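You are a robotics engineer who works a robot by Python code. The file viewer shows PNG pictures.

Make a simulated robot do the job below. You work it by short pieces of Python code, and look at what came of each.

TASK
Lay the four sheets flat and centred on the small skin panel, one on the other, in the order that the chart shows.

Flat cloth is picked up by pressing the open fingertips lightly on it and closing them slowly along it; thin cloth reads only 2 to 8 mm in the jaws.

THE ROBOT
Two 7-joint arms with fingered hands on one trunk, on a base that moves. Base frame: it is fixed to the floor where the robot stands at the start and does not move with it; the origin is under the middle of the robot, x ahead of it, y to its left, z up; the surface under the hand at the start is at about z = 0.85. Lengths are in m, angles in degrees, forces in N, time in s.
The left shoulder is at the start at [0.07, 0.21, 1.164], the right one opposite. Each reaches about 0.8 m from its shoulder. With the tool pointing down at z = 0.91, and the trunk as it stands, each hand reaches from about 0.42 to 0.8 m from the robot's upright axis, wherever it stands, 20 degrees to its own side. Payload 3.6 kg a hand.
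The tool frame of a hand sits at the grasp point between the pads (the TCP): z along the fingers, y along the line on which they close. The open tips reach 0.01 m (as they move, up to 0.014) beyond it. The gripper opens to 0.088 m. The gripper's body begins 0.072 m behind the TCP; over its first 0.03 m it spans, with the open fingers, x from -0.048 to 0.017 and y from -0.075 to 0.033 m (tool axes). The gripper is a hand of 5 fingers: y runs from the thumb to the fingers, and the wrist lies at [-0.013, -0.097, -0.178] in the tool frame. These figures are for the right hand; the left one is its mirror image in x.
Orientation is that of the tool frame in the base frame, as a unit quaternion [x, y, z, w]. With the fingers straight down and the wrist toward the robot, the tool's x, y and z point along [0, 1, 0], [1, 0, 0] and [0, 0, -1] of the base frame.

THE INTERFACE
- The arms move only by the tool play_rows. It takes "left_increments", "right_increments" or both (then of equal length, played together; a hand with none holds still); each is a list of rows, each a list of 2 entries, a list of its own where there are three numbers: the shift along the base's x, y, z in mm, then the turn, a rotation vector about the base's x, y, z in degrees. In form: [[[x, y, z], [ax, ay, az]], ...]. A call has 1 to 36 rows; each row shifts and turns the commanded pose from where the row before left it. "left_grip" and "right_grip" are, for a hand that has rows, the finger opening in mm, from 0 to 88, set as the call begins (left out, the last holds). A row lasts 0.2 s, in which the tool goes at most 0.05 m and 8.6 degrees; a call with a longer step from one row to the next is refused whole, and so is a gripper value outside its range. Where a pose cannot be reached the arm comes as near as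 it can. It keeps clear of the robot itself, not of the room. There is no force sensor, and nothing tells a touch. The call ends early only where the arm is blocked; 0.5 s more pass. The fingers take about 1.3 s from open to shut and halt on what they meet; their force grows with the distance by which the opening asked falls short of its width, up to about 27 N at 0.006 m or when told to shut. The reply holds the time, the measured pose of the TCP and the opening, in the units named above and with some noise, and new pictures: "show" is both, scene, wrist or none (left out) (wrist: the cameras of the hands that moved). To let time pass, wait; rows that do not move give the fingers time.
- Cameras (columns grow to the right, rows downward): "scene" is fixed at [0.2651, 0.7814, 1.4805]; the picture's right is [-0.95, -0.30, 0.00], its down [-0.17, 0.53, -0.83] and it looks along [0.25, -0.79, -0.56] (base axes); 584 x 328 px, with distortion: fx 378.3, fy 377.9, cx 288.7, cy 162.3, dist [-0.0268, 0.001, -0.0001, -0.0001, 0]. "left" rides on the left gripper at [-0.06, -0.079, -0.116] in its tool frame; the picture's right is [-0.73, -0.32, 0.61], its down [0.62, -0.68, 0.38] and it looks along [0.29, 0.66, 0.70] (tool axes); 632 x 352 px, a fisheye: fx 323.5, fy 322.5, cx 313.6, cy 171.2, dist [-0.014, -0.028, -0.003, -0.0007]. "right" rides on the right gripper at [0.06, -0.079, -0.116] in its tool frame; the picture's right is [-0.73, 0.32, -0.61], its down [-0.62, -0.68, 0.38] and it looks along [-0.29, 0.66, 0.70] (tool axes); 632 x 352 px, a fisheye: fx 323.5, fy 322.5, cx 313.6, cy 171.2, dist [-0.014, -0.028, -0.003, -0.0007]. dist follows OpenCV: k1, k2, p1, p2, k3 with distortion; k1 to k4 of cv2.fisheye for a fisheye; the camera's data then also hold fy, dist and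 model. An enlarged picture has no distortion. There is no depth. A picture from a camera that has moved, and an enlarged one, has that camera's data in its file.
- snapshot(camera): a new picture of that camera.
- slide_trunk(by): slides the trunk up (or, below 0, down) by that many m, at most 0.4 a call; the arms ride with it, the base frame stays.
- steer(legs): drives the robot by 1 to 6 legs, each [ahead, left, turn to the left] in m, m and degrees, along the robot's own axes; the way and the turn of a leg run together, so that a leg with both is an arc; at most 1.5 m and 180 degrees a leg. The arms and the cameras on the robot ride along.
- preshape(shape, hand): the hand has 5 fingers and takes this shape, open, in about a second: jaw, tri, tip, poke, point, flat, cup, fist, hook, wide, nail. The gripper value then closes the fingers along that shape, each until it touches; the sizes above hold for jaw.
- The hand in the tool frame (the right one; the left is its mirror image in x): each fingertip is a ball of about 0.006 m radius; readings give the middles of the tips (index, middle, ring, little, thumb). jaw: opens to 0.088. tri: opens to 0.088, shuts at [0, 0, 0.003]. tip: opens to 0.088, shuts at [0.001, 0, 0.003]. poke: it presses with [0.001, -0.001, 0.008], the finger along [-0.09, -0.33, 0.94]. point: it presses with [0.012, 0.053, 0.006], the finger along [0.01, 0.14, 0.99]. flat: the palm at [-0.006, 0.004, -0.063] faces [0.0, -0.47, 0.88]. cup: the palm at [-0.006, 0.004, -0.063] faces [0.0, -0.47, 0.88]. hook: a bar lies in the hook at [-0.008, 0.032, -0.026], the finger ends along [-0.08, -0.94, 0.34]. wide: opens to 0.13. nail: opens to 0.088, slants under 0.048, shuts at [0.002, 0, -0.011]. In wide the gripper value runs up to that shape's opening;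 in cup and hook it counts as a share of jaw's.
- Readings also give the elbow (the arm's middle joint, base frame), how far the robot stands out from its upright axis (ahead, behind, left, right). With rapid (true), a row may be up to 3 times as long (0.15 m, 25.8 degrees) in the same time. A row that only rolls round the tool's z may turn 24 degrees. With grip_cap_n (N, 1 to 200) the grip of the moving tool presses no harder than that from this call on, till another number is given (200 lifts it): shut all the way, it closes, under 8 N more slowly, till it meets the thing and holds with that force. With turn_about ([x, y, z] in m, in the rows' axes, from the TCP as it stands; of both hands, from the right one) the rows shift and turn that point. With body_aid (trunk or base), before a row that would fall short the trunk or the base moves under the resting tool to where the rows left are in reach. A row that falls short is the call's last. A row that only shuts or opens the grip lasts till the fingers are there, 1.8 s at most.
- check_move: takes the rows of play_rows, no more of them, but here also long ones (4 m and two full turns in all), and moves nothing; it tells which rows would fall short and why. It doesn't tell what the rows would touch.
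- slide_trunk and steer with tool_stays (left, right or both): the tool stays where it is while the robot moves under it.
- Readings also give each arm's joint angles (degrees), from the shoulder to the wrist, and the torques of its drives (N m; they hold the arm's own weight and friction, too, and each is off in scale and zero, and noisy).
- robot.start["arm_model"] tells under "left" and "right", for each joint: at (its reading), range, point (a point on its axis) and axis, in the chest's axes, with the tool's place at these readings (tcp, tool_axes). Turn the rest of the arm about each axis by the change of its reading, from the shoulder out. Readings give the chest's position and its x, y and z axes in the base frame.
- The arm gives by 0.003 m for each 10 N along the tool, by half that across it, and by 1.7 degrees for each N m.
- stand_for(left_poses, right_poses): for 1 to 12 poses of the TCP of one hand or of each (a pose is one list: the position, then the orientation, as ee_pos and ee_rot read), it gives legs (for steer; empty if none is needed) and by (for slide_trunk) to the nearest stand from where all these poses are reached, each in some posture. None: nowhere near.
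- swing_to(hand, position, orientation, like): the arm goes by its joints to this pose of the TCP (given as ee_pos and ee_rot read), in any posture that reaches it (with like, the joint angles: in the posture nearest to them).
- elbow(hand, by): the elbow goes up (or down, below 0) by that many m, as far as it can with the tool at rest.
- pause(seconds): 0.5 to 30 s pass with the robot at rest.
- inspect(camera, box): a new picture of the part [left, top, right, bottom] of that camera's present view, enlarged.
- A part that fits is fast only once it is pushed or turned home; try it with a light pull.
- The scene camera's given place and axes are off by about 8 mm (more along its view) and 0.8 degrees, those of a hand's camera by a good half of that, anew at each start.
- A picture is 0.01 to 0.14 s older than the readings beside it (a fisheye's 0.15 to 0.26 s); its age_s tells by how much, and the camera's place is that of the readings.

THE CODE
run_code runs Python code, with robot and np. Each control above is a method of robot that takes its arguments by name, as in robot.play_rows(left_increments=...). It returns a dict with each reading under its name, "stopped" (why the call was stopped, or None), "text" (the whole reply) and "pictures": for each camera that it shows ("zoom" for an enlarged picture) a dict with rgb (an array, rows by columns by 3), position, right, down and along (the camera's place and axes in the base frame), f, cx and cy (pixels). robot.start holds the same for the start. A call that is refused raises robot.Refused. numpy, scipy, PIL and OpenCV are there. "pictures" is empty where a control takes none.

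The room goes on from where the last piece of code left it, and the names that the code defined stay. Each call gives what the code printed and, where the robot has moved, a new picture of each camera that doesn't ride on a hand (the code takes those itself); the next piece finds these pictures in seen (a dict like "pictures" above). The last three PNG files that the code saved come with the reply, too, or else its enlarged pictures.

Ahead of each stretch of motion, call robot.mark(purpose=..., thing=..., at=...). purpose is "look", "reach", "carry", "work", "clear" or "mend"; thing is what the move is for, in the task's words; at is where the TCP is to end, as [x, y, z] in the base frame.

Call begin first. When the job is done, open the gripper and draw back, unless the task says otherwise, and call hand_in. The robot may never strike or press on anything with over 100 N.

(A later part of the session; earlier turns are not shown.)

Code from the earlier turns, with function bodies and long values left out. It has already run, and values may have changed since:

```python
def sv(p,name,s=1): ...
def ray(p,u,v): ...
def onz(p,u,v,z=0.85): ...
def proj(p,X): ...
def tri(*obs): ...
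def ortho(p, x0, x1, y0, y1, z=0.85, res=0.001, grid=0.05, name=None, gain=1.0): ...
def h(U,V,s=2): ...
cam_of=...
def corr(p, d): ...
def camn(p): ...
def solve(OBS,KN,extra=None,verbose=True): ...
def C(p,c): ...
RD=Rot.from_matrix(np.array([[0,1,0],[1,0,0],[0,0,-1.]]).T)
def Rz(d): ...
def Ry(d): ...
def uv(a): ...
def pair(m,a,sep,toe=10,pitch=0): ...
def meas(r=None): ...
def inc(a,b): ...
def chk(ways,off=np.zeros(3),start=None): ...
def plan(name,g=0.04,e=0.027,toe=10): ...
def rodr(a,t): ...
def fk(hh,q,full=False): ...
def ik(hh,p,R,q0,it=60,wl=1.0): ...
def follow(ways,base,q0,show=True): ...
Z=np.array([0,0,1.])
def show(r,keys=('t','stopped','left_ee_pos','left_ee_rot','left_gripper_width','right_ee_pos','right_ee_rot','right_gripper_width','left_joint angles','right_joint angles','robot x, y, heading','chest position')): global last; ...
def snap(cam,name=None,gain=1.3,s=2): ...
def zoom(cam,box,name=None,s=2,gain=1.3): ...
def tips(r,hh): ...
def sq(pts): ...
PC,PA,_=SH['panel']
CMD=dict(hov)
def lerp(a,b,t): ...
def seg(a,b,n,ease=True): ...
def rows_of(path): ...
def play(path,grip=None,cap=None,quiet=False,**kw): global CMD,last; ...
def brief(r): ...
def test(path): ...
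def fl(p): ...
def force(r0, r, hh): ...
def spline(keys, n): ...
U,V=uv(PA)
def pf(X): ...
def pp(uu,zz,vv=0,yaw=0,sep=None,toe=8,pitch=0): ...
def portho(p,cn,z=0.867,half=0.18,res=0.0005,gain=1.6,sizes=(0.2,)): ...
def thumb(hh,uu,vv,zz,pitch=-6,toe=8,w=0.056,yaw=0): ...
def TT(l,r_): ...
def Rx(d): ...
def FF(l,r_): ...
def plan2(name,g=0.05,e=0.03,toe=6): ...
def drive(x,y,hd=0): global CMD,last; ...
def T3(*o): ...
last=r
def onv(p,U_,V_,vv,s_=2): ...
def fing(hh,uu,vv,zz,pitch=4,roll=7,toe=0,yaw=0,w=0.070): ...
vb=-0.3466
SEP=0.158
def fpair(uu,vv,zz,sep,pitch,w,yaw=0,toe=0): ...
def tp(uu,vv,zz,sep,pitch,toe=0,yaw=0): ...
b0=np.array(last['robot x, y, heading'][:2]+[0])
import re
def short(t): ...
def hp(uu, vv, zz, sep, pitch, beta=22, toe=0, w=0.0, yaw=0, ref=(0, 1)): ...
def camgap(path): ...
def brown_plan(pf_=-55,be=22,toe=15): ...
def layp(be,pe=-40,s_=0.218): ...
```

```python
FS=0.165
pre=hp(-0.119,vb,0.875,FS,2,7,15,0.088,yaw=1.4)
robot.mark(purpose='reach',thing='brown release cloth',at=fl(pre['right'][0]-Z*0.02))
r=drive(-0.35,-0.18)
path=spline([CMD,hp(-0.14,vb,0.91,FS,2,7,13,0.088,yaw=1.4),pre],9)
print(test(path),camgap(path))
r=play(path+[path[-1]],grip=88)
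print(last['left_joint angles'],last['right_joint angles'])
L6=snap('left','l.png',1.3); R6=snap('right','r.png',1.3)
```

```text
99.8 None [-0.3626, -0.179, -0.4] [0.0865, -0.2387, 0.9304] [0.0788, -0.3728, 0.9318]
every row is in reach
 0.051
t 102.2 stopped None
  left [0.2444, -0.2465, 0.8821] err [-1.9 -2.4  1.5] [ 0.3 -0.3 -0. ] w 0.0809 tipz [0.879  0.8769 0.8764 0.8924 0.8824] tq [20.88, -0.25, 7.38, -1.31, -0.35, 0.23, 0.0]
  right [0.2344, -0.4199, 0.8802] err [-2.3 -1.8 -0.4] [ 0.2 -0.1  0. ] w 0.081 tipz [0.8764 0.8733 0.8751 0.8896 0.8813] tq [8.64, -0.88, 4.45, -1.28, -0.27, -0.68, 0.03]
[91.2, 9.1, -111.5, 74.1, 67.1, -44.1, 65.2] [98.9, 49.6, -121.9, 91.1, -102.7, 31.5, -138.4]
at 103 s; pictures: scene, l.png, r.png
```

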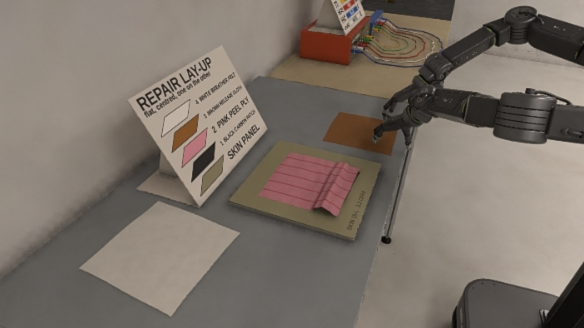

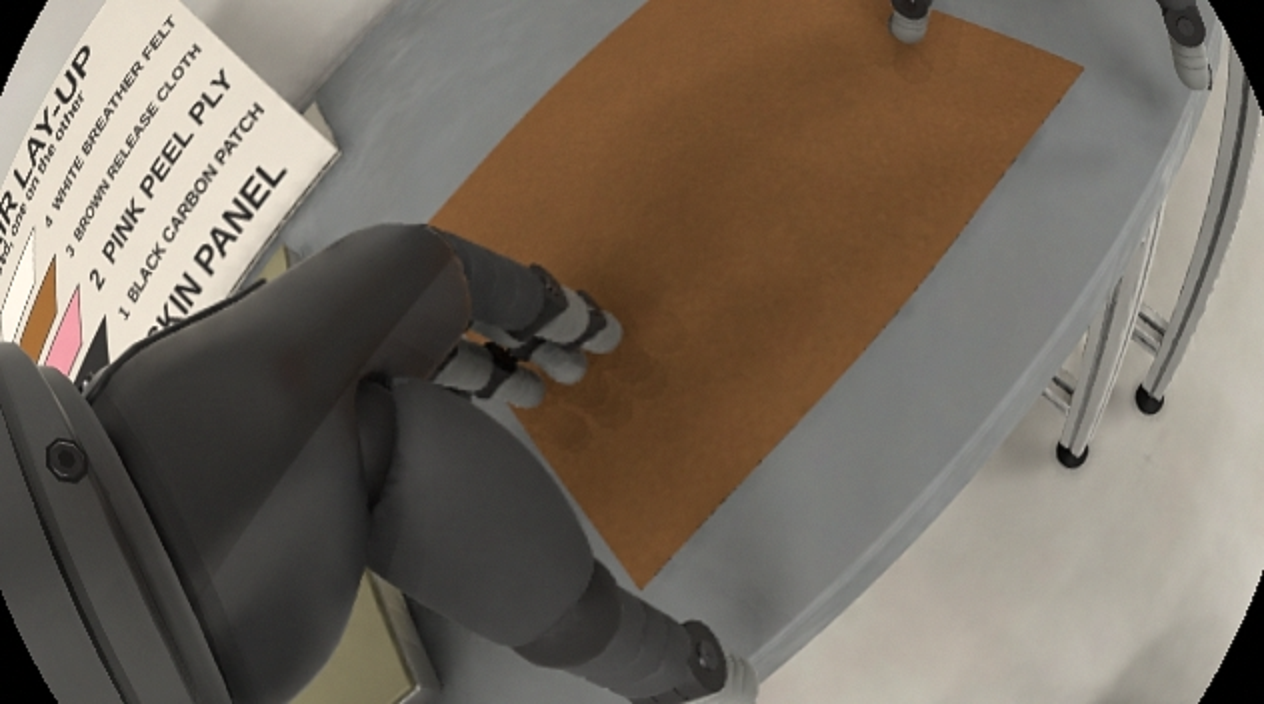

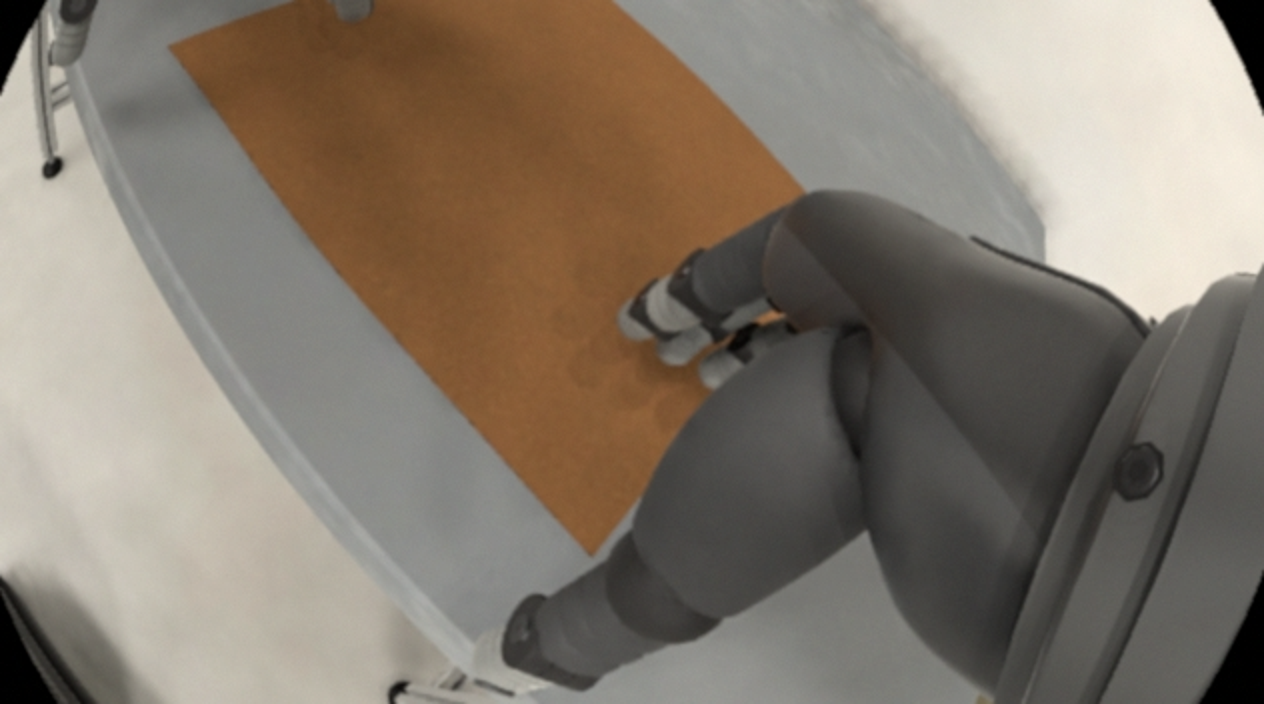

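```python
def P2(p,a_,b_,z=0.851): return pf(onz(C(p,cam_of[id(p)]),*h(a_,b_),z=z))
print('nl',P2(L6,642,590),P2(R6,168,46),'nr',P2(L6,1085,69),P2(R6,593,556))
print('rim',[P2(L6,*q,0.8495) for q in((775,640),(980,430),(1130,220))],[P2(R6,*q,0.8495) for q in((130,180),(280,440),(450,630))])
B=zoom('scene',[245,135,375,225],'a2.png',gain=1.6)
full=[CMD,hp(-0.119,vb,0.855,FS,2,7,15,0.088,yaw=1.4),hp(-0.14,vb,0.855,FS,-4,7,15,0.088,yaw=1),hp(-0.165,vb,0.855,FS,-17,7,16,0.088,yaw=0.5),hp(-0.197,vb,0.855,FS,-35,7,17,0.088),hp(-0.205,vb,0.875,FS,-42,12,12,0.088),hp(-0.227,vb,0.86,SEP,-55,25),hp(-0.18,vb,0.96,SEP,-35,25),hp(-0.085,vb,1.1,SEP,-15,25)]
print(test(full[1:]))
for w in full[1:7]: print([pf(x) for x in (w['right'][0]+w['right'][1].apply(robot.start['right_fingertips']))[[0,1,2,3,4]]])
```

```text
nl [-0.1755 -0.2392  0.851 ] [-0.1768 -0.2362  0.851 ] nr [-0.1702 -0.4574  0.851 ] [-0.1707 -0.4565  0.851 ]
rim [array([-0.2104, -0.2588,  0.8495]), array([-0.2101, -0.3305,  0.8495]), array([-0.2102, -0.4084,  0.8495])] [array([-0.2106, -0.2878,  0.8495]), array([-0.2136, -0.3811,  0.8495]), array([-0.213 , -0.4426,  0.8495])]
every row is in reach

[array([-0.1222, -0.4161,  0.8577]), array([-0.1176, -0.4289,  0.8549]), array([-0.1136, -0.442 ,  0.8562]), array([-0.1102, -0.4571,  0.8707]), array([-0.2151, -0.4488,  0.8616])]
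[array([-0.1439, -0.4162,  0.8575]), array([-0.1391, -0.4289,  0.8548]), array([-0.1353, -0.442 ,  0.8562]), array([-0.1336, -0.4576,  0.8704]), array([-0.237 , -0.4482,  0.8511])]
[array([-0.1702, -0.4164,  0.8571]), array([-0.1648, -0.4289,  0.8547]), array([-0.1612, -0.4421,  0.856 ]), array([-0.1623, -0.4586,  0.8693]), array([-0.2592, -0.4481,  0.8288])]
[array([-0.2036, -0.4166,  0.8563]), array([-0.1974, -0.4289,  0.8546]), array([-0.1941, -0.4422,  0.8557]), array([-0.1987, -0.4598,  0.8666]), array([-0.2795, -0.4451,  0.8002])]
[array([-0.2113, -0.4165,  0.8769]), array([-0.2053, -0.4288,  0.8746]), array([-0.2025, -0.4423,  0.8747]), array([-0.2087, -0.4606,  0.8833]), array([-0.2819, -0.4368,  0.811 ])]
[array([-0.201 , -0.421 ,  0.9011]), array([-0.1949, -0.4331,  0.8979]), array([-0.1924, -0.4465,  0.8963]), array([-0.2006, -0.4656,  0.9001]), array([-0.2565, -0.426 ,  0.8198])]
at 105 s; pictures: scene, a2.png
```

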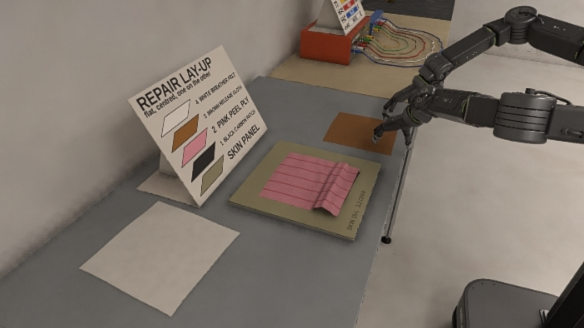

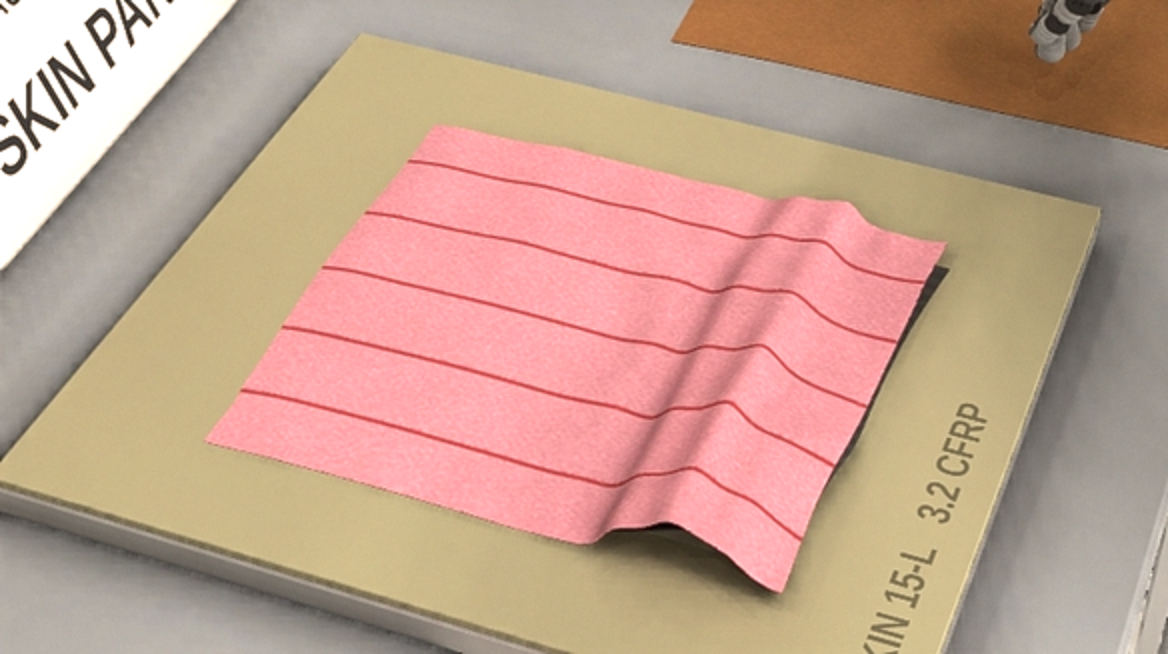

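```python
robot.mark(purpose='reach',thing='brown release cloth',at=fl(full[4]['right'][0]))
path=seg(CMD,full[1],3)+spline(full[1:5],12)
r=play(path+[path[-1]])
print(last['left_joint angles'],last['right_joint angles'])
L6=snap('left','l.png',1.3); R6=snap('right','r.png',1.3)
B=zoom('scene',[345,100,445,180],'a2.png',gain=1.6)
```

```text
t 109.7 stopped None
  left [0.1785, -0.2395, 0.8301] err [ 1.2 -2.   0.6] [-0.  -0.2  0.1] w 0.0808 tipz [0.8574 0.8559 0.8556 0.8685 0.8003] tq [15.37, -0.29, 7.09, 1.79, -0.35, -0.06, -0.06]
  right [0.1611, -0.4121, 0.83] err [-2.3 -1.3  0.5] [ 0.2 -0.4  0.4] w 0.0812 tipz [0.8567 0.8561 0.8562 0.8665 0.8005] tq [3.25, 6.66, 2.48, 3.68, -0.03, -0.22, 0.0]
[68.9, 22.5, -110.9, 99.9, -20.4, -56.0, 112.8] [-2.0, 45.2, -19.2, 111.0, -165.3, 19.7, -146.3]
at 111 s; pictures: scene, l.png, r.png, a2.png
```

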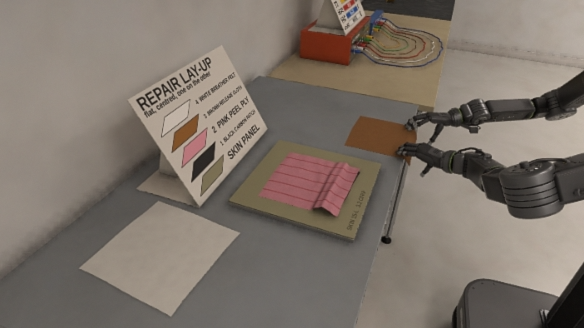

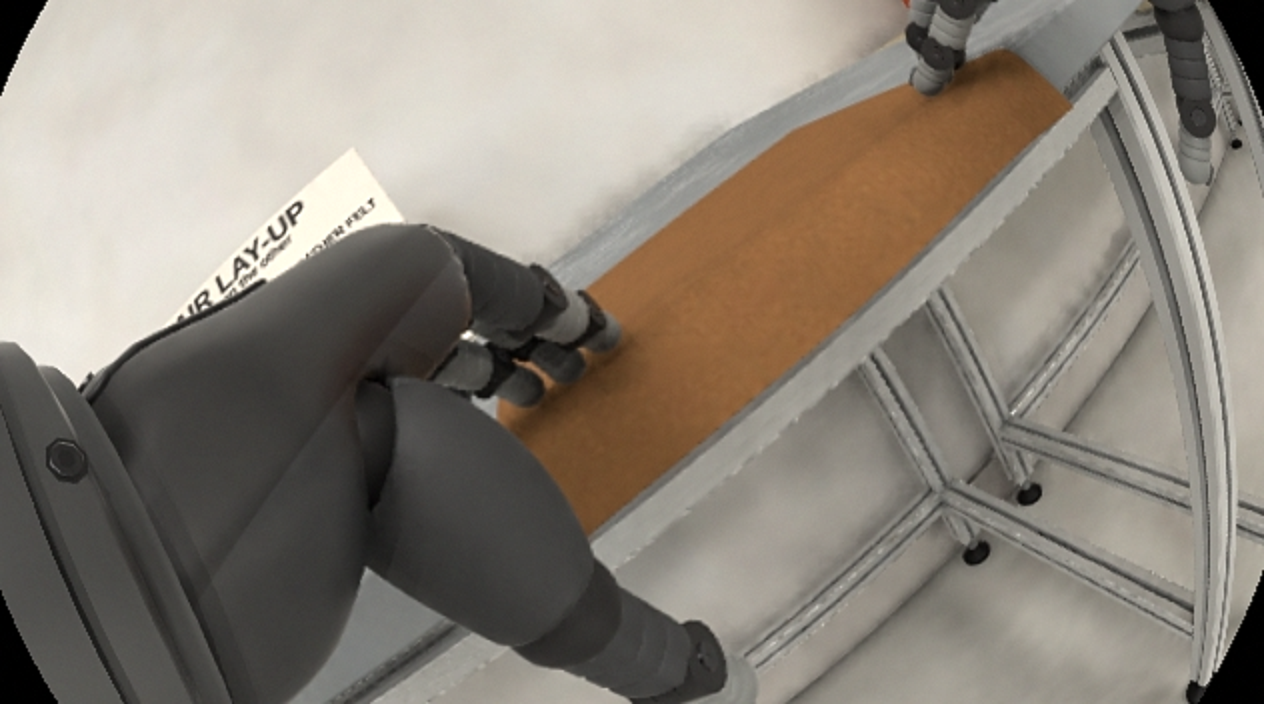

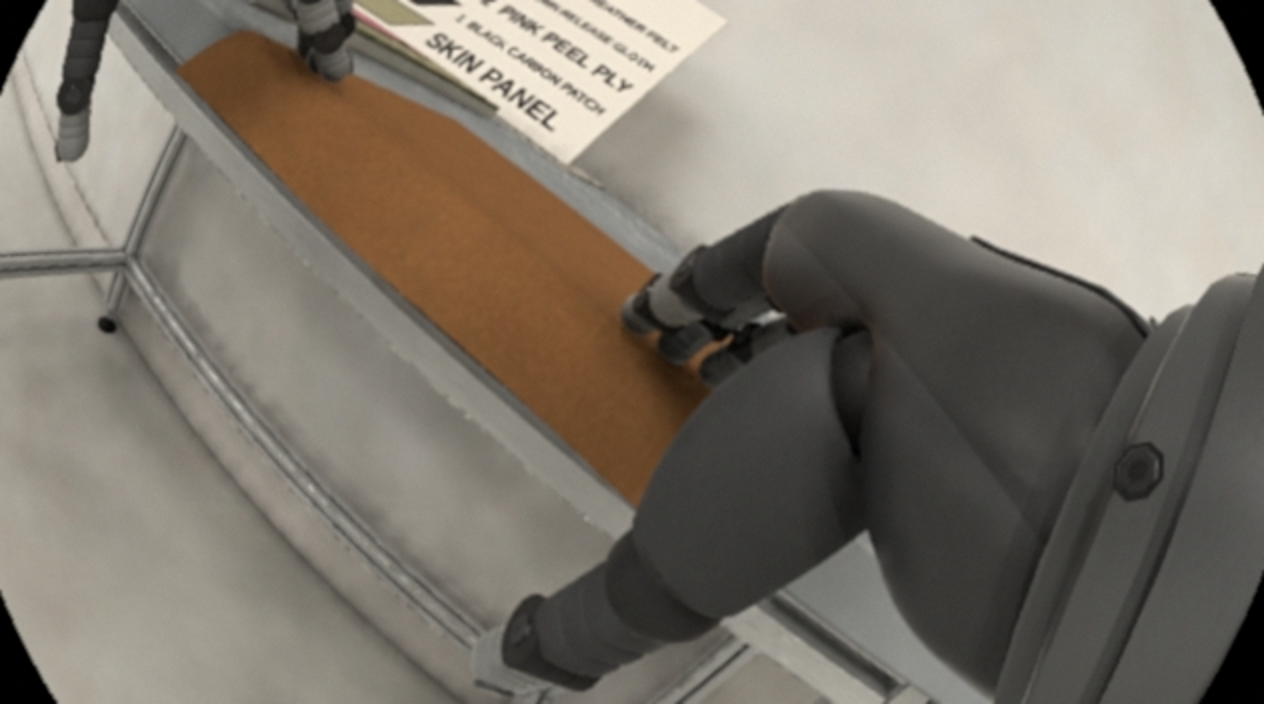

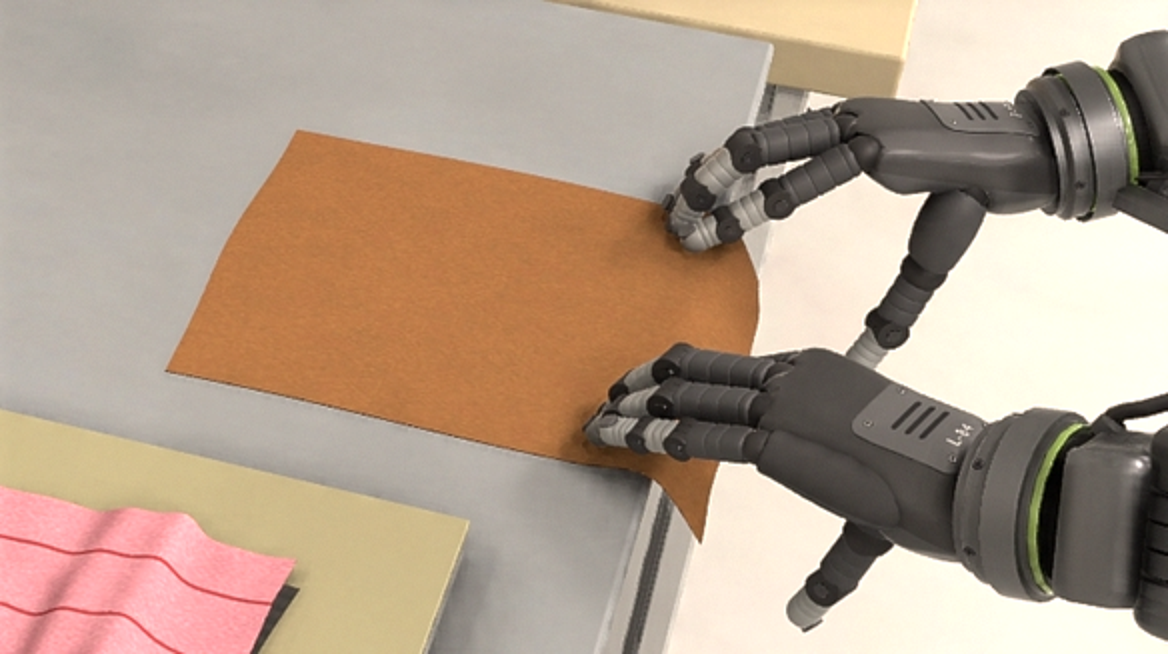

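```python
print('nl',T3((R6,176,71),(B,700,544)))
print('nr',onv(L6,1072,108,-0.457))
print('left edge',[onv(B,*q,-0.238) for q in((165,371),(560,461),(620,470),(650,478),(675,510),(700,544))])
print('far r',P2(B,298,130))
print('w',last['left_gripper_width'],last['left_fingertips'])
A=zoom('left',[470,0,600,110],'a1.png',gain=1.5)
A2=zoom('right',[60,0,200,110],'a2.png',gain=1.5)
```

```text
nl (array([-0.2366, -0.2351,  0.829 ]), [0.0003, 0.0003])
nr [-0.227  -0.457   0.8238]
left edge [array([-0.0285, -0.238 ,  0.8492]), array([-0.1807, -0.238 ,  0.8492]), array([-0.2025, -0.238 ,  0.8512]), array([-0.2135, -0.238 ,  0.8507]), array([-0.2248, -0.238 ,  0.8395]), array([-0.2363, -0.238 ,  0.8274])]
far r [-0.0291 -0.4537  0.851 ]
w 0.0808 [[-0.0036, 0.0495, 0.002], [0.0096, 0.0499, 0.0025], [0.0229, 0.0502, 0.0015], [0.0361, 0.0489, -0.017], [-0.0005, -0.0499, 0.0013]]
at 114 s; pictures: a1.png, a2.png
```

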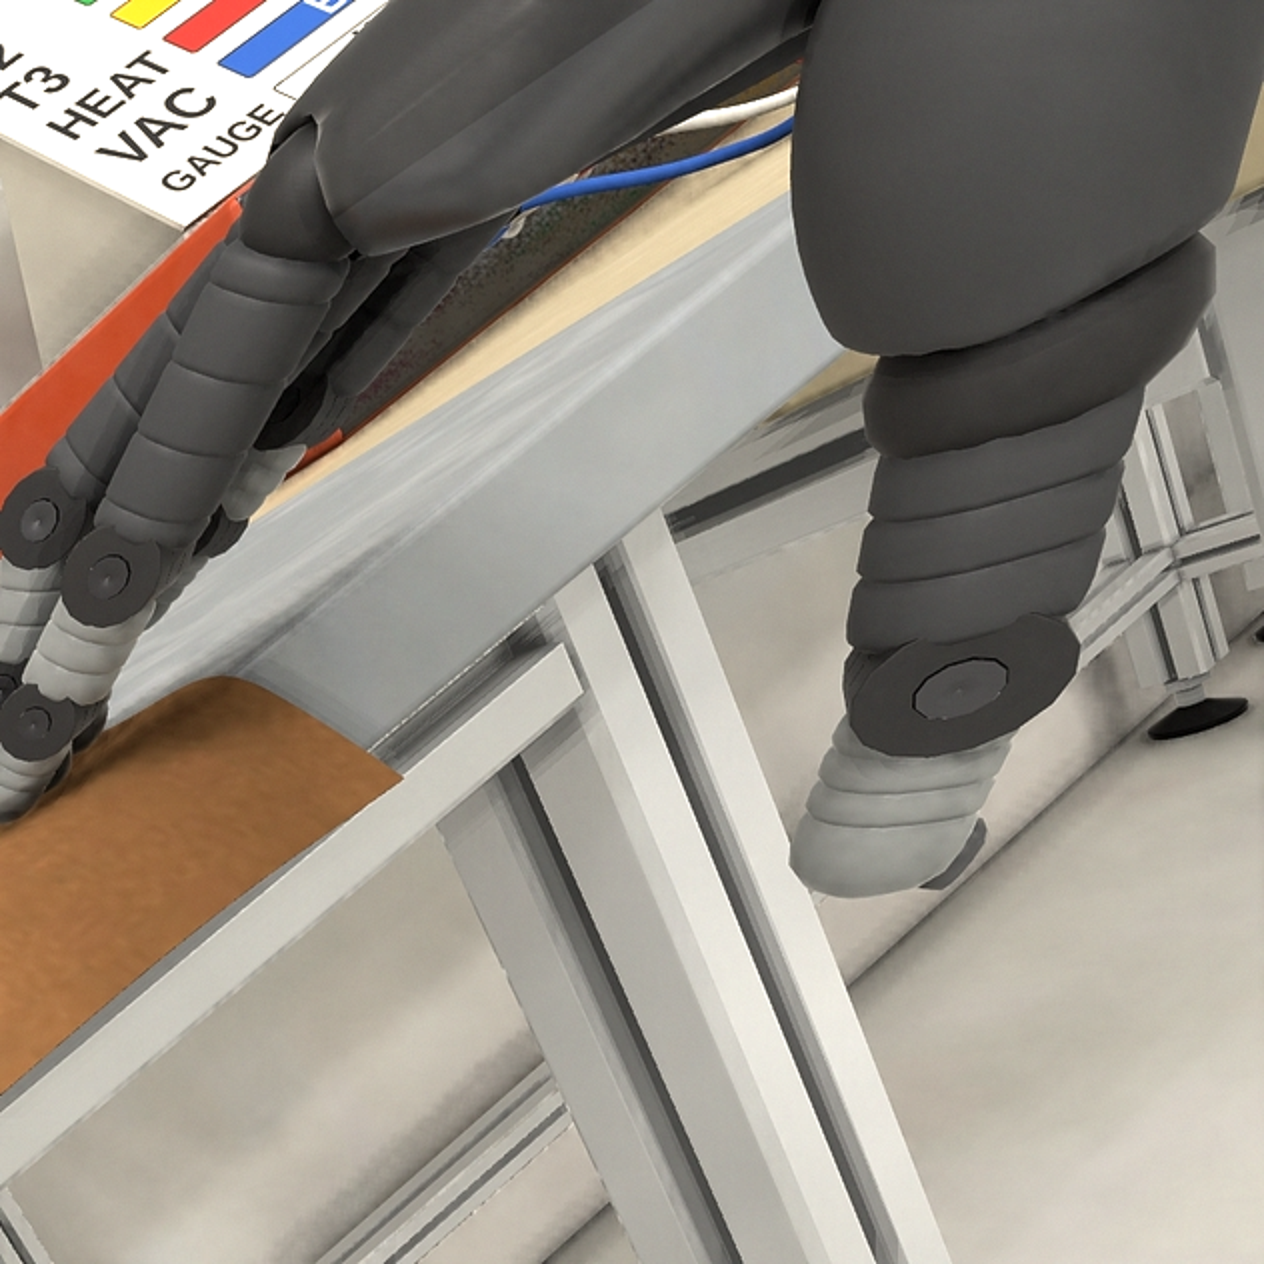

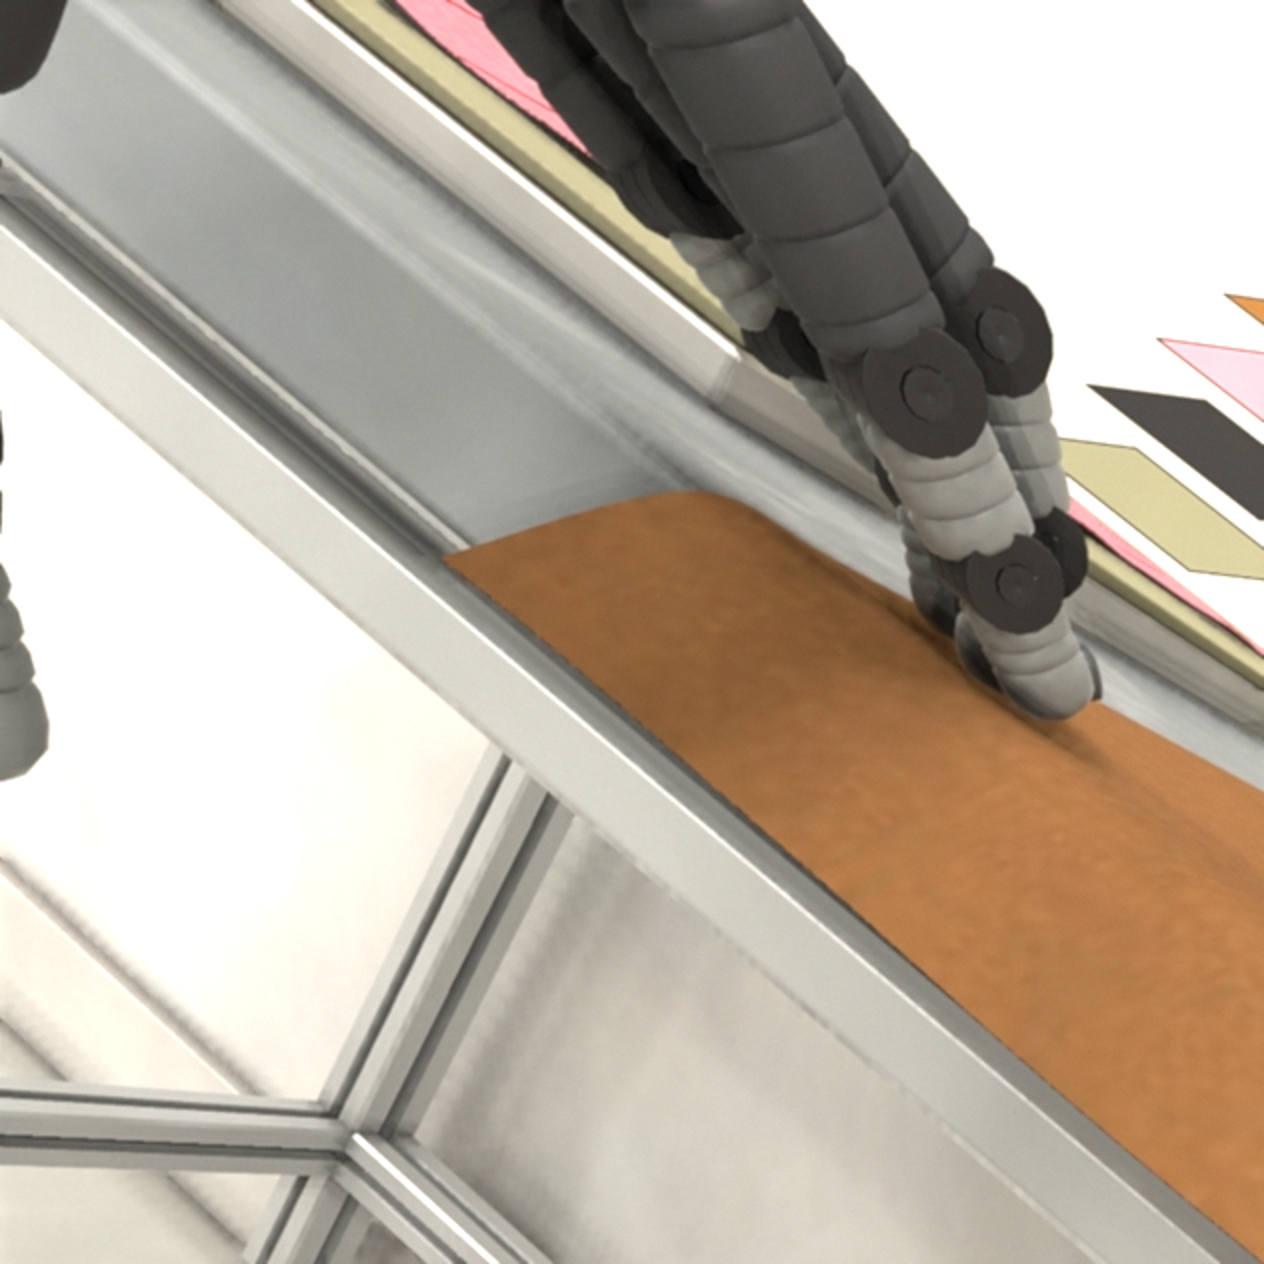

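```python
def curve_tri(p1,pts1,p2,pts2):
    # points of curve 1 matched to the polyline of curve 2 by ray distance
    p1=C(p1,cam_of[id(p1)]); p2=C(p2,cam_of[id(p2)]); pts2=np.array(pts2,float)
    dense=np.concatenate([np.linspace(a_,b_,40) for a_,b_ in zip(pts2,pts2[1:])])
    for q in pts1:
        res=[tri((p1,*h(*q)),(p2,*h(*w))) for w in dense]; k=int(np.argmin([x[1][0] for x in res])); print(pf(res[k][0]),res[k][1])
curve_tri(R6,[(300,205),(410,303),(520,397),(635,503)],B,[(700,544),(718,466),(752,350),(759,315),(759,280)])
print([P2(B,*q,0.828) for q in((718,466),(752,350),(759,315))])
def tpair(uu,zz,pitch,beta,w,vv=None,sep=None,toe=0):
    # both hands placed by the thumb tip's centre
    out={}
    for hh,sg in(('left',-1),('right',1)):
        R=Rz(PA)*Rz(sg*toe)*Ry(pitch)*Rx(sg*beta)*RD
        out[hh]=(PC+U*uu+V*((vb if vv is None else vv)-sg*(sep or SEP)/2)+Z*zz-R.apply([0,-(w/2+0.006),0.0018]),R)
    return out
keys=[CMD,hp(-0.2,vb,0.868,FS,-45,13,12,0.088),tpair(-0.236,0.803,-62,25,0.088),tpair(-0.2255,0.812,-62,25,0.088),tpair(-0.2255,0.84,-62,25,0.088)]
print(test(spline(keys,14)))
for w in keys[1:]: print([pf(x) for x in (w['right'][0]+w['right'][1].apply(last['right_fingertips']))])
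```

```text
[-0.2361 -0.3253  0.8272] [0.0002, 0.0002]
[-0.2369 -0.3734  0.8289] [0.0002, 0.0002]
[-0.2366 -0.4111  0.8297] [0.0, 0.0]
[-0.2331 -0.4492  0.8264] [0.0, 0.0]
[array([-0.2356, -0.2936,  0.828 ]), array([-0.2372, -0.3873,  0.828 ]), array([-0.2365, -0.4172,  0.828 ])]
every row is in reach

[array([-0.2053, -0.4167,  0.8696]), array([-0.1996, -0.4288,  0.8684]), array([-0.1962, -0.4432,  0.8674]), array([-0.2037, -0.4608,  0.8746]), array([-0.274 , -0.4362,  0.8001])]
[array([-0.1902, -0.4211,  0.8911]), array([-0.1846, -0.4331,  0.8896]), array([-0.1813, -0.4474,  0.8873]), array([-0.1908, -0.4654,  0.8894]), array([-0.2371, -0.4259,  0.8034])]
[array([-0.1797, -0.4211,  0.9001]), array([-0.1741, -0.4331,  0.8986]), array([-0.1708, -0.4474,  0.8963]), array([-0.1803, -0.4654,  0.8984]), array([-0.2266, -0.4259,  0.8124])]
[array([-0.1797, -0.4211,  0.9281]), array([-0.1741, -0.4331,  0.9266]), array([-0.1708, -0.4474,  0.9243]), array([-0.1803, -0.4654,  0.9264]), array([-0.2266, -0.4259,  0.8404])]
at 116 s; pictures: scene
```

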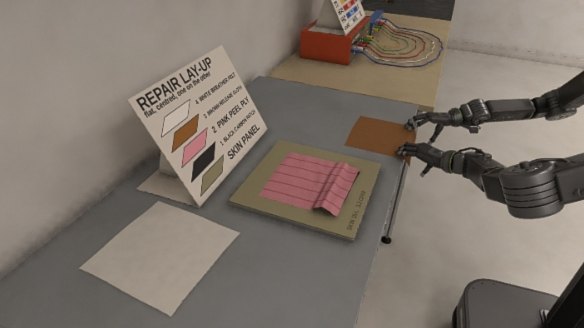

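```python
keys=[CMD,hp(-0.2,vb,0.868,FS,-45,13,12,0.088),tpair(-0.24,0.798,-62,25,0.088),tpair(-0.2265,0.804,-62,25,0.088),tpair(-0.2255,0.822,-62,25,0.088),tpair(-0.2265,0.845,-62,25,0.088)]
path=spline(keys,16); print(test(path))
robot.mark(purpose='reach',thing='brown release cloth',at=fl(keys[-1]['right'][0]))
r=play(path)
print(last['left_joint angles'],last['right_joint angles'],[pf(tips(r,hh)[4]) for hh in CMD])
L6=snap('left','l.png',1.3); R6=snap('right','r.png',1.3)
B=zoom('scene',[345,90,445,180],'a2.png',gain=1.6)
```

```text
every row is in reach

t 122.0 stopped None
  left [0.2127, -0.2488, 0.8898] err [-0.3 -1.2 -0.1] [ 0.1 -0.2  0.1] w 0.0812 tipz [0.9334 0.931  0.9291 0.9332 0.8452] tq [16.94, -0.11, 7.19, 2.74, -0.7, -0.31, 0.01]
  right [0.1983, -0.4073, 0.8897] err [-1.9 -0.7 -0.2] [-0.1  0.1  0.4] w 0.0812 tipz [0.9328 0.9313 0.9291 0.9312 0.8452] tq [4.13, 5.05, 2.29, 6.06, 0.03, -1.03, 0.0]
[60.4, 19.9, -105.8, 89.4, -56.4, -64.9, 134.6] [-2.7, 30.0, -10.9, 101.5, -159.9, -9.2, -159.6] [array([-0.227 , -0.269 ,  0.8452]), array([-0.2295, -0.4271,  0.8452])]
at 123 s; pictures: scene, l.png, r.png, a2.png
```

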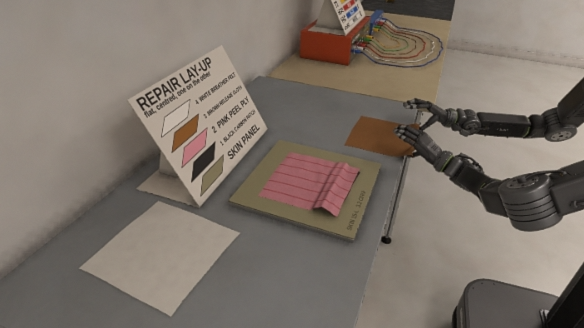

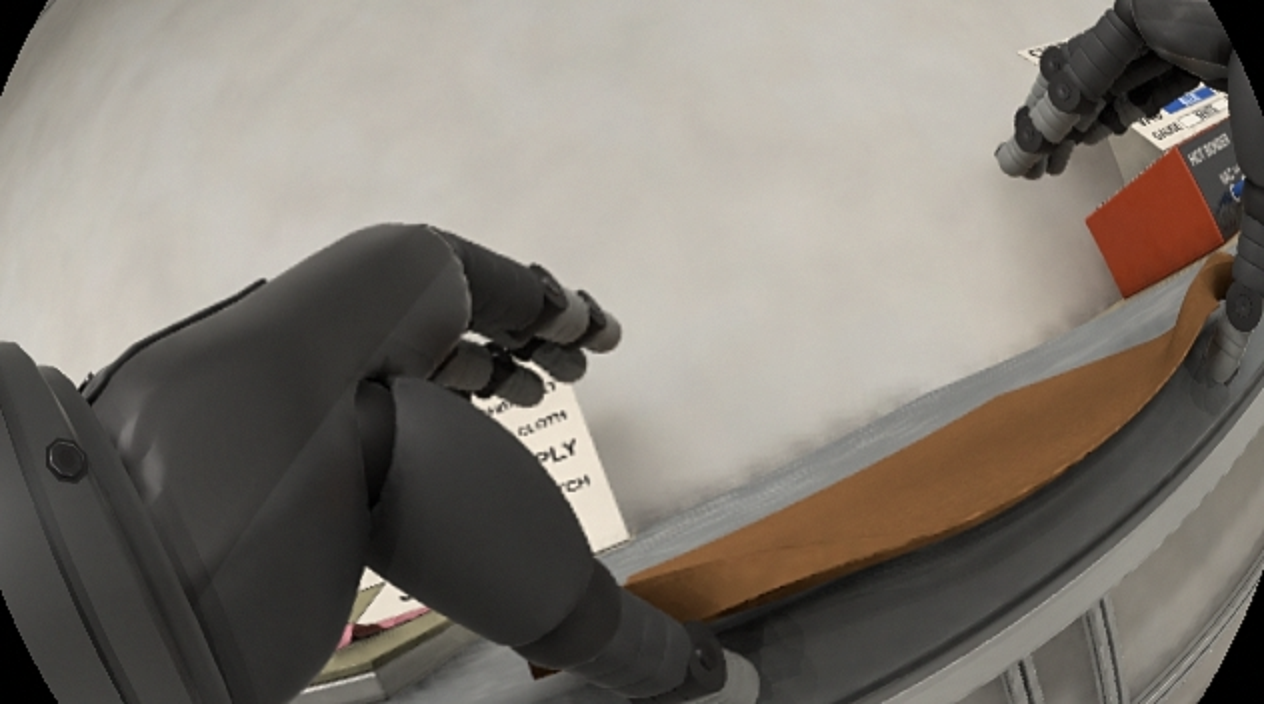

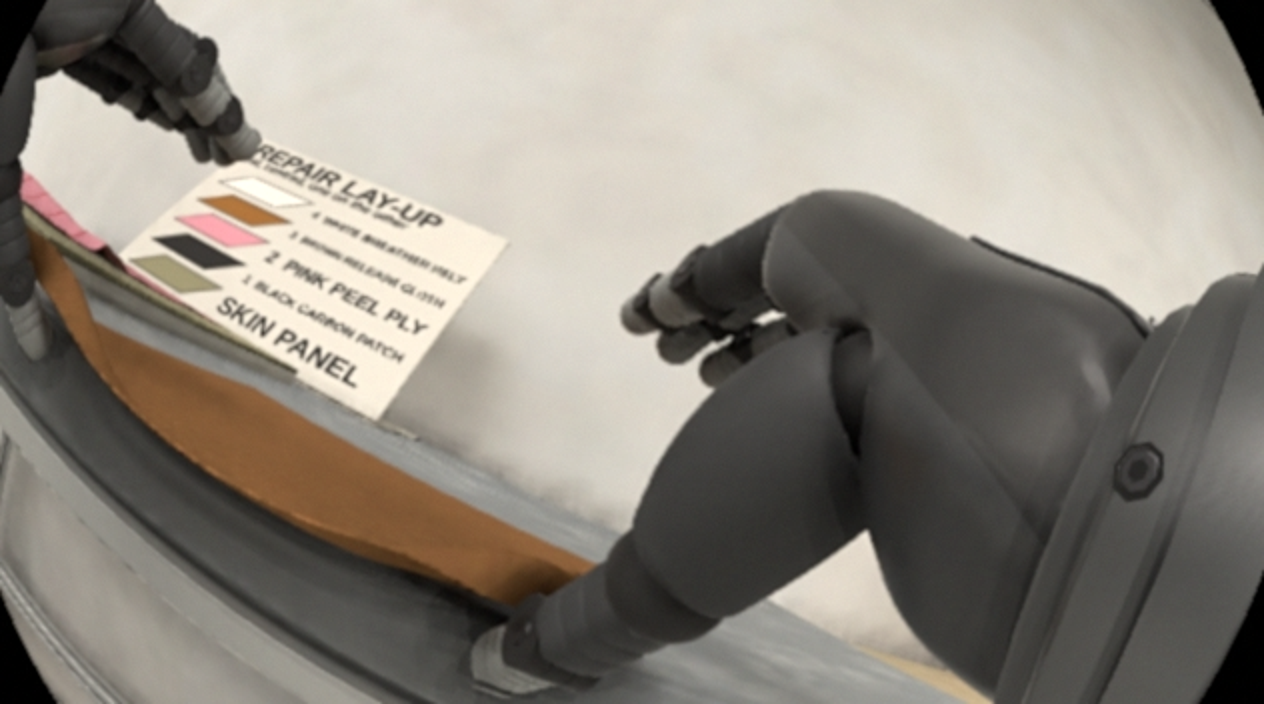

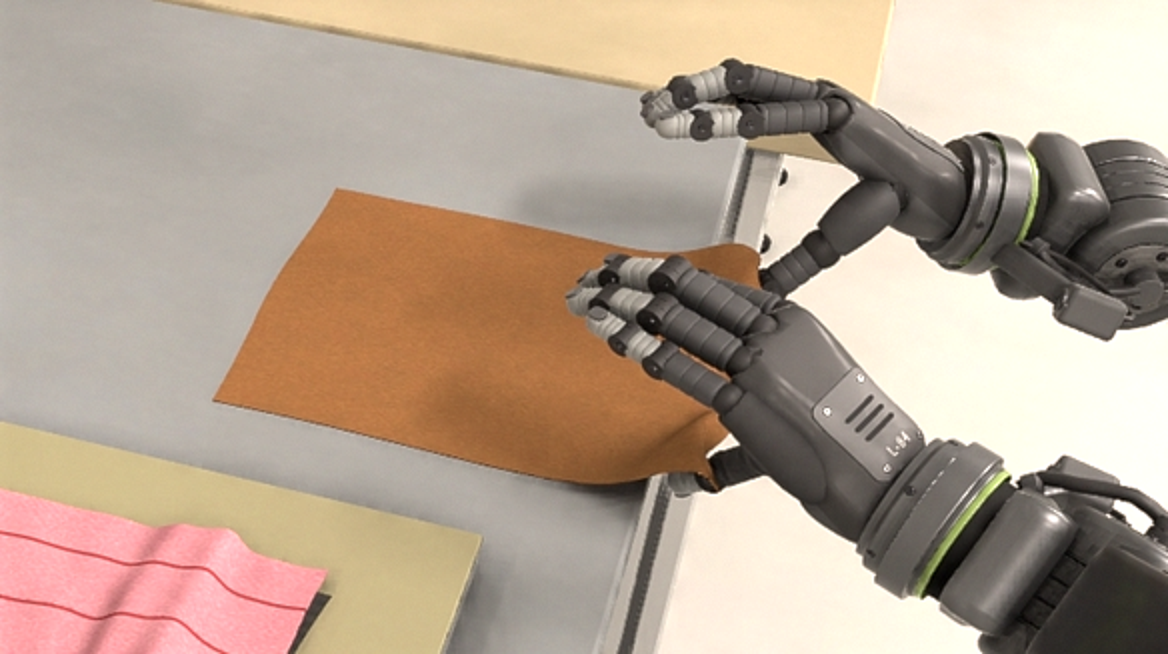

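```python
A=zoom('left',[570,100,632,210],'a1.png',gain=1.8)
A2=zoom('right',[0,95,70,210],'a2.png',gain=1.8)
B=zoom('scene',[392,135,427,165],'a3.png',gain=1.6)
```

```text
at 128 s; pictures: a1.png, a2.png, a3.png
```

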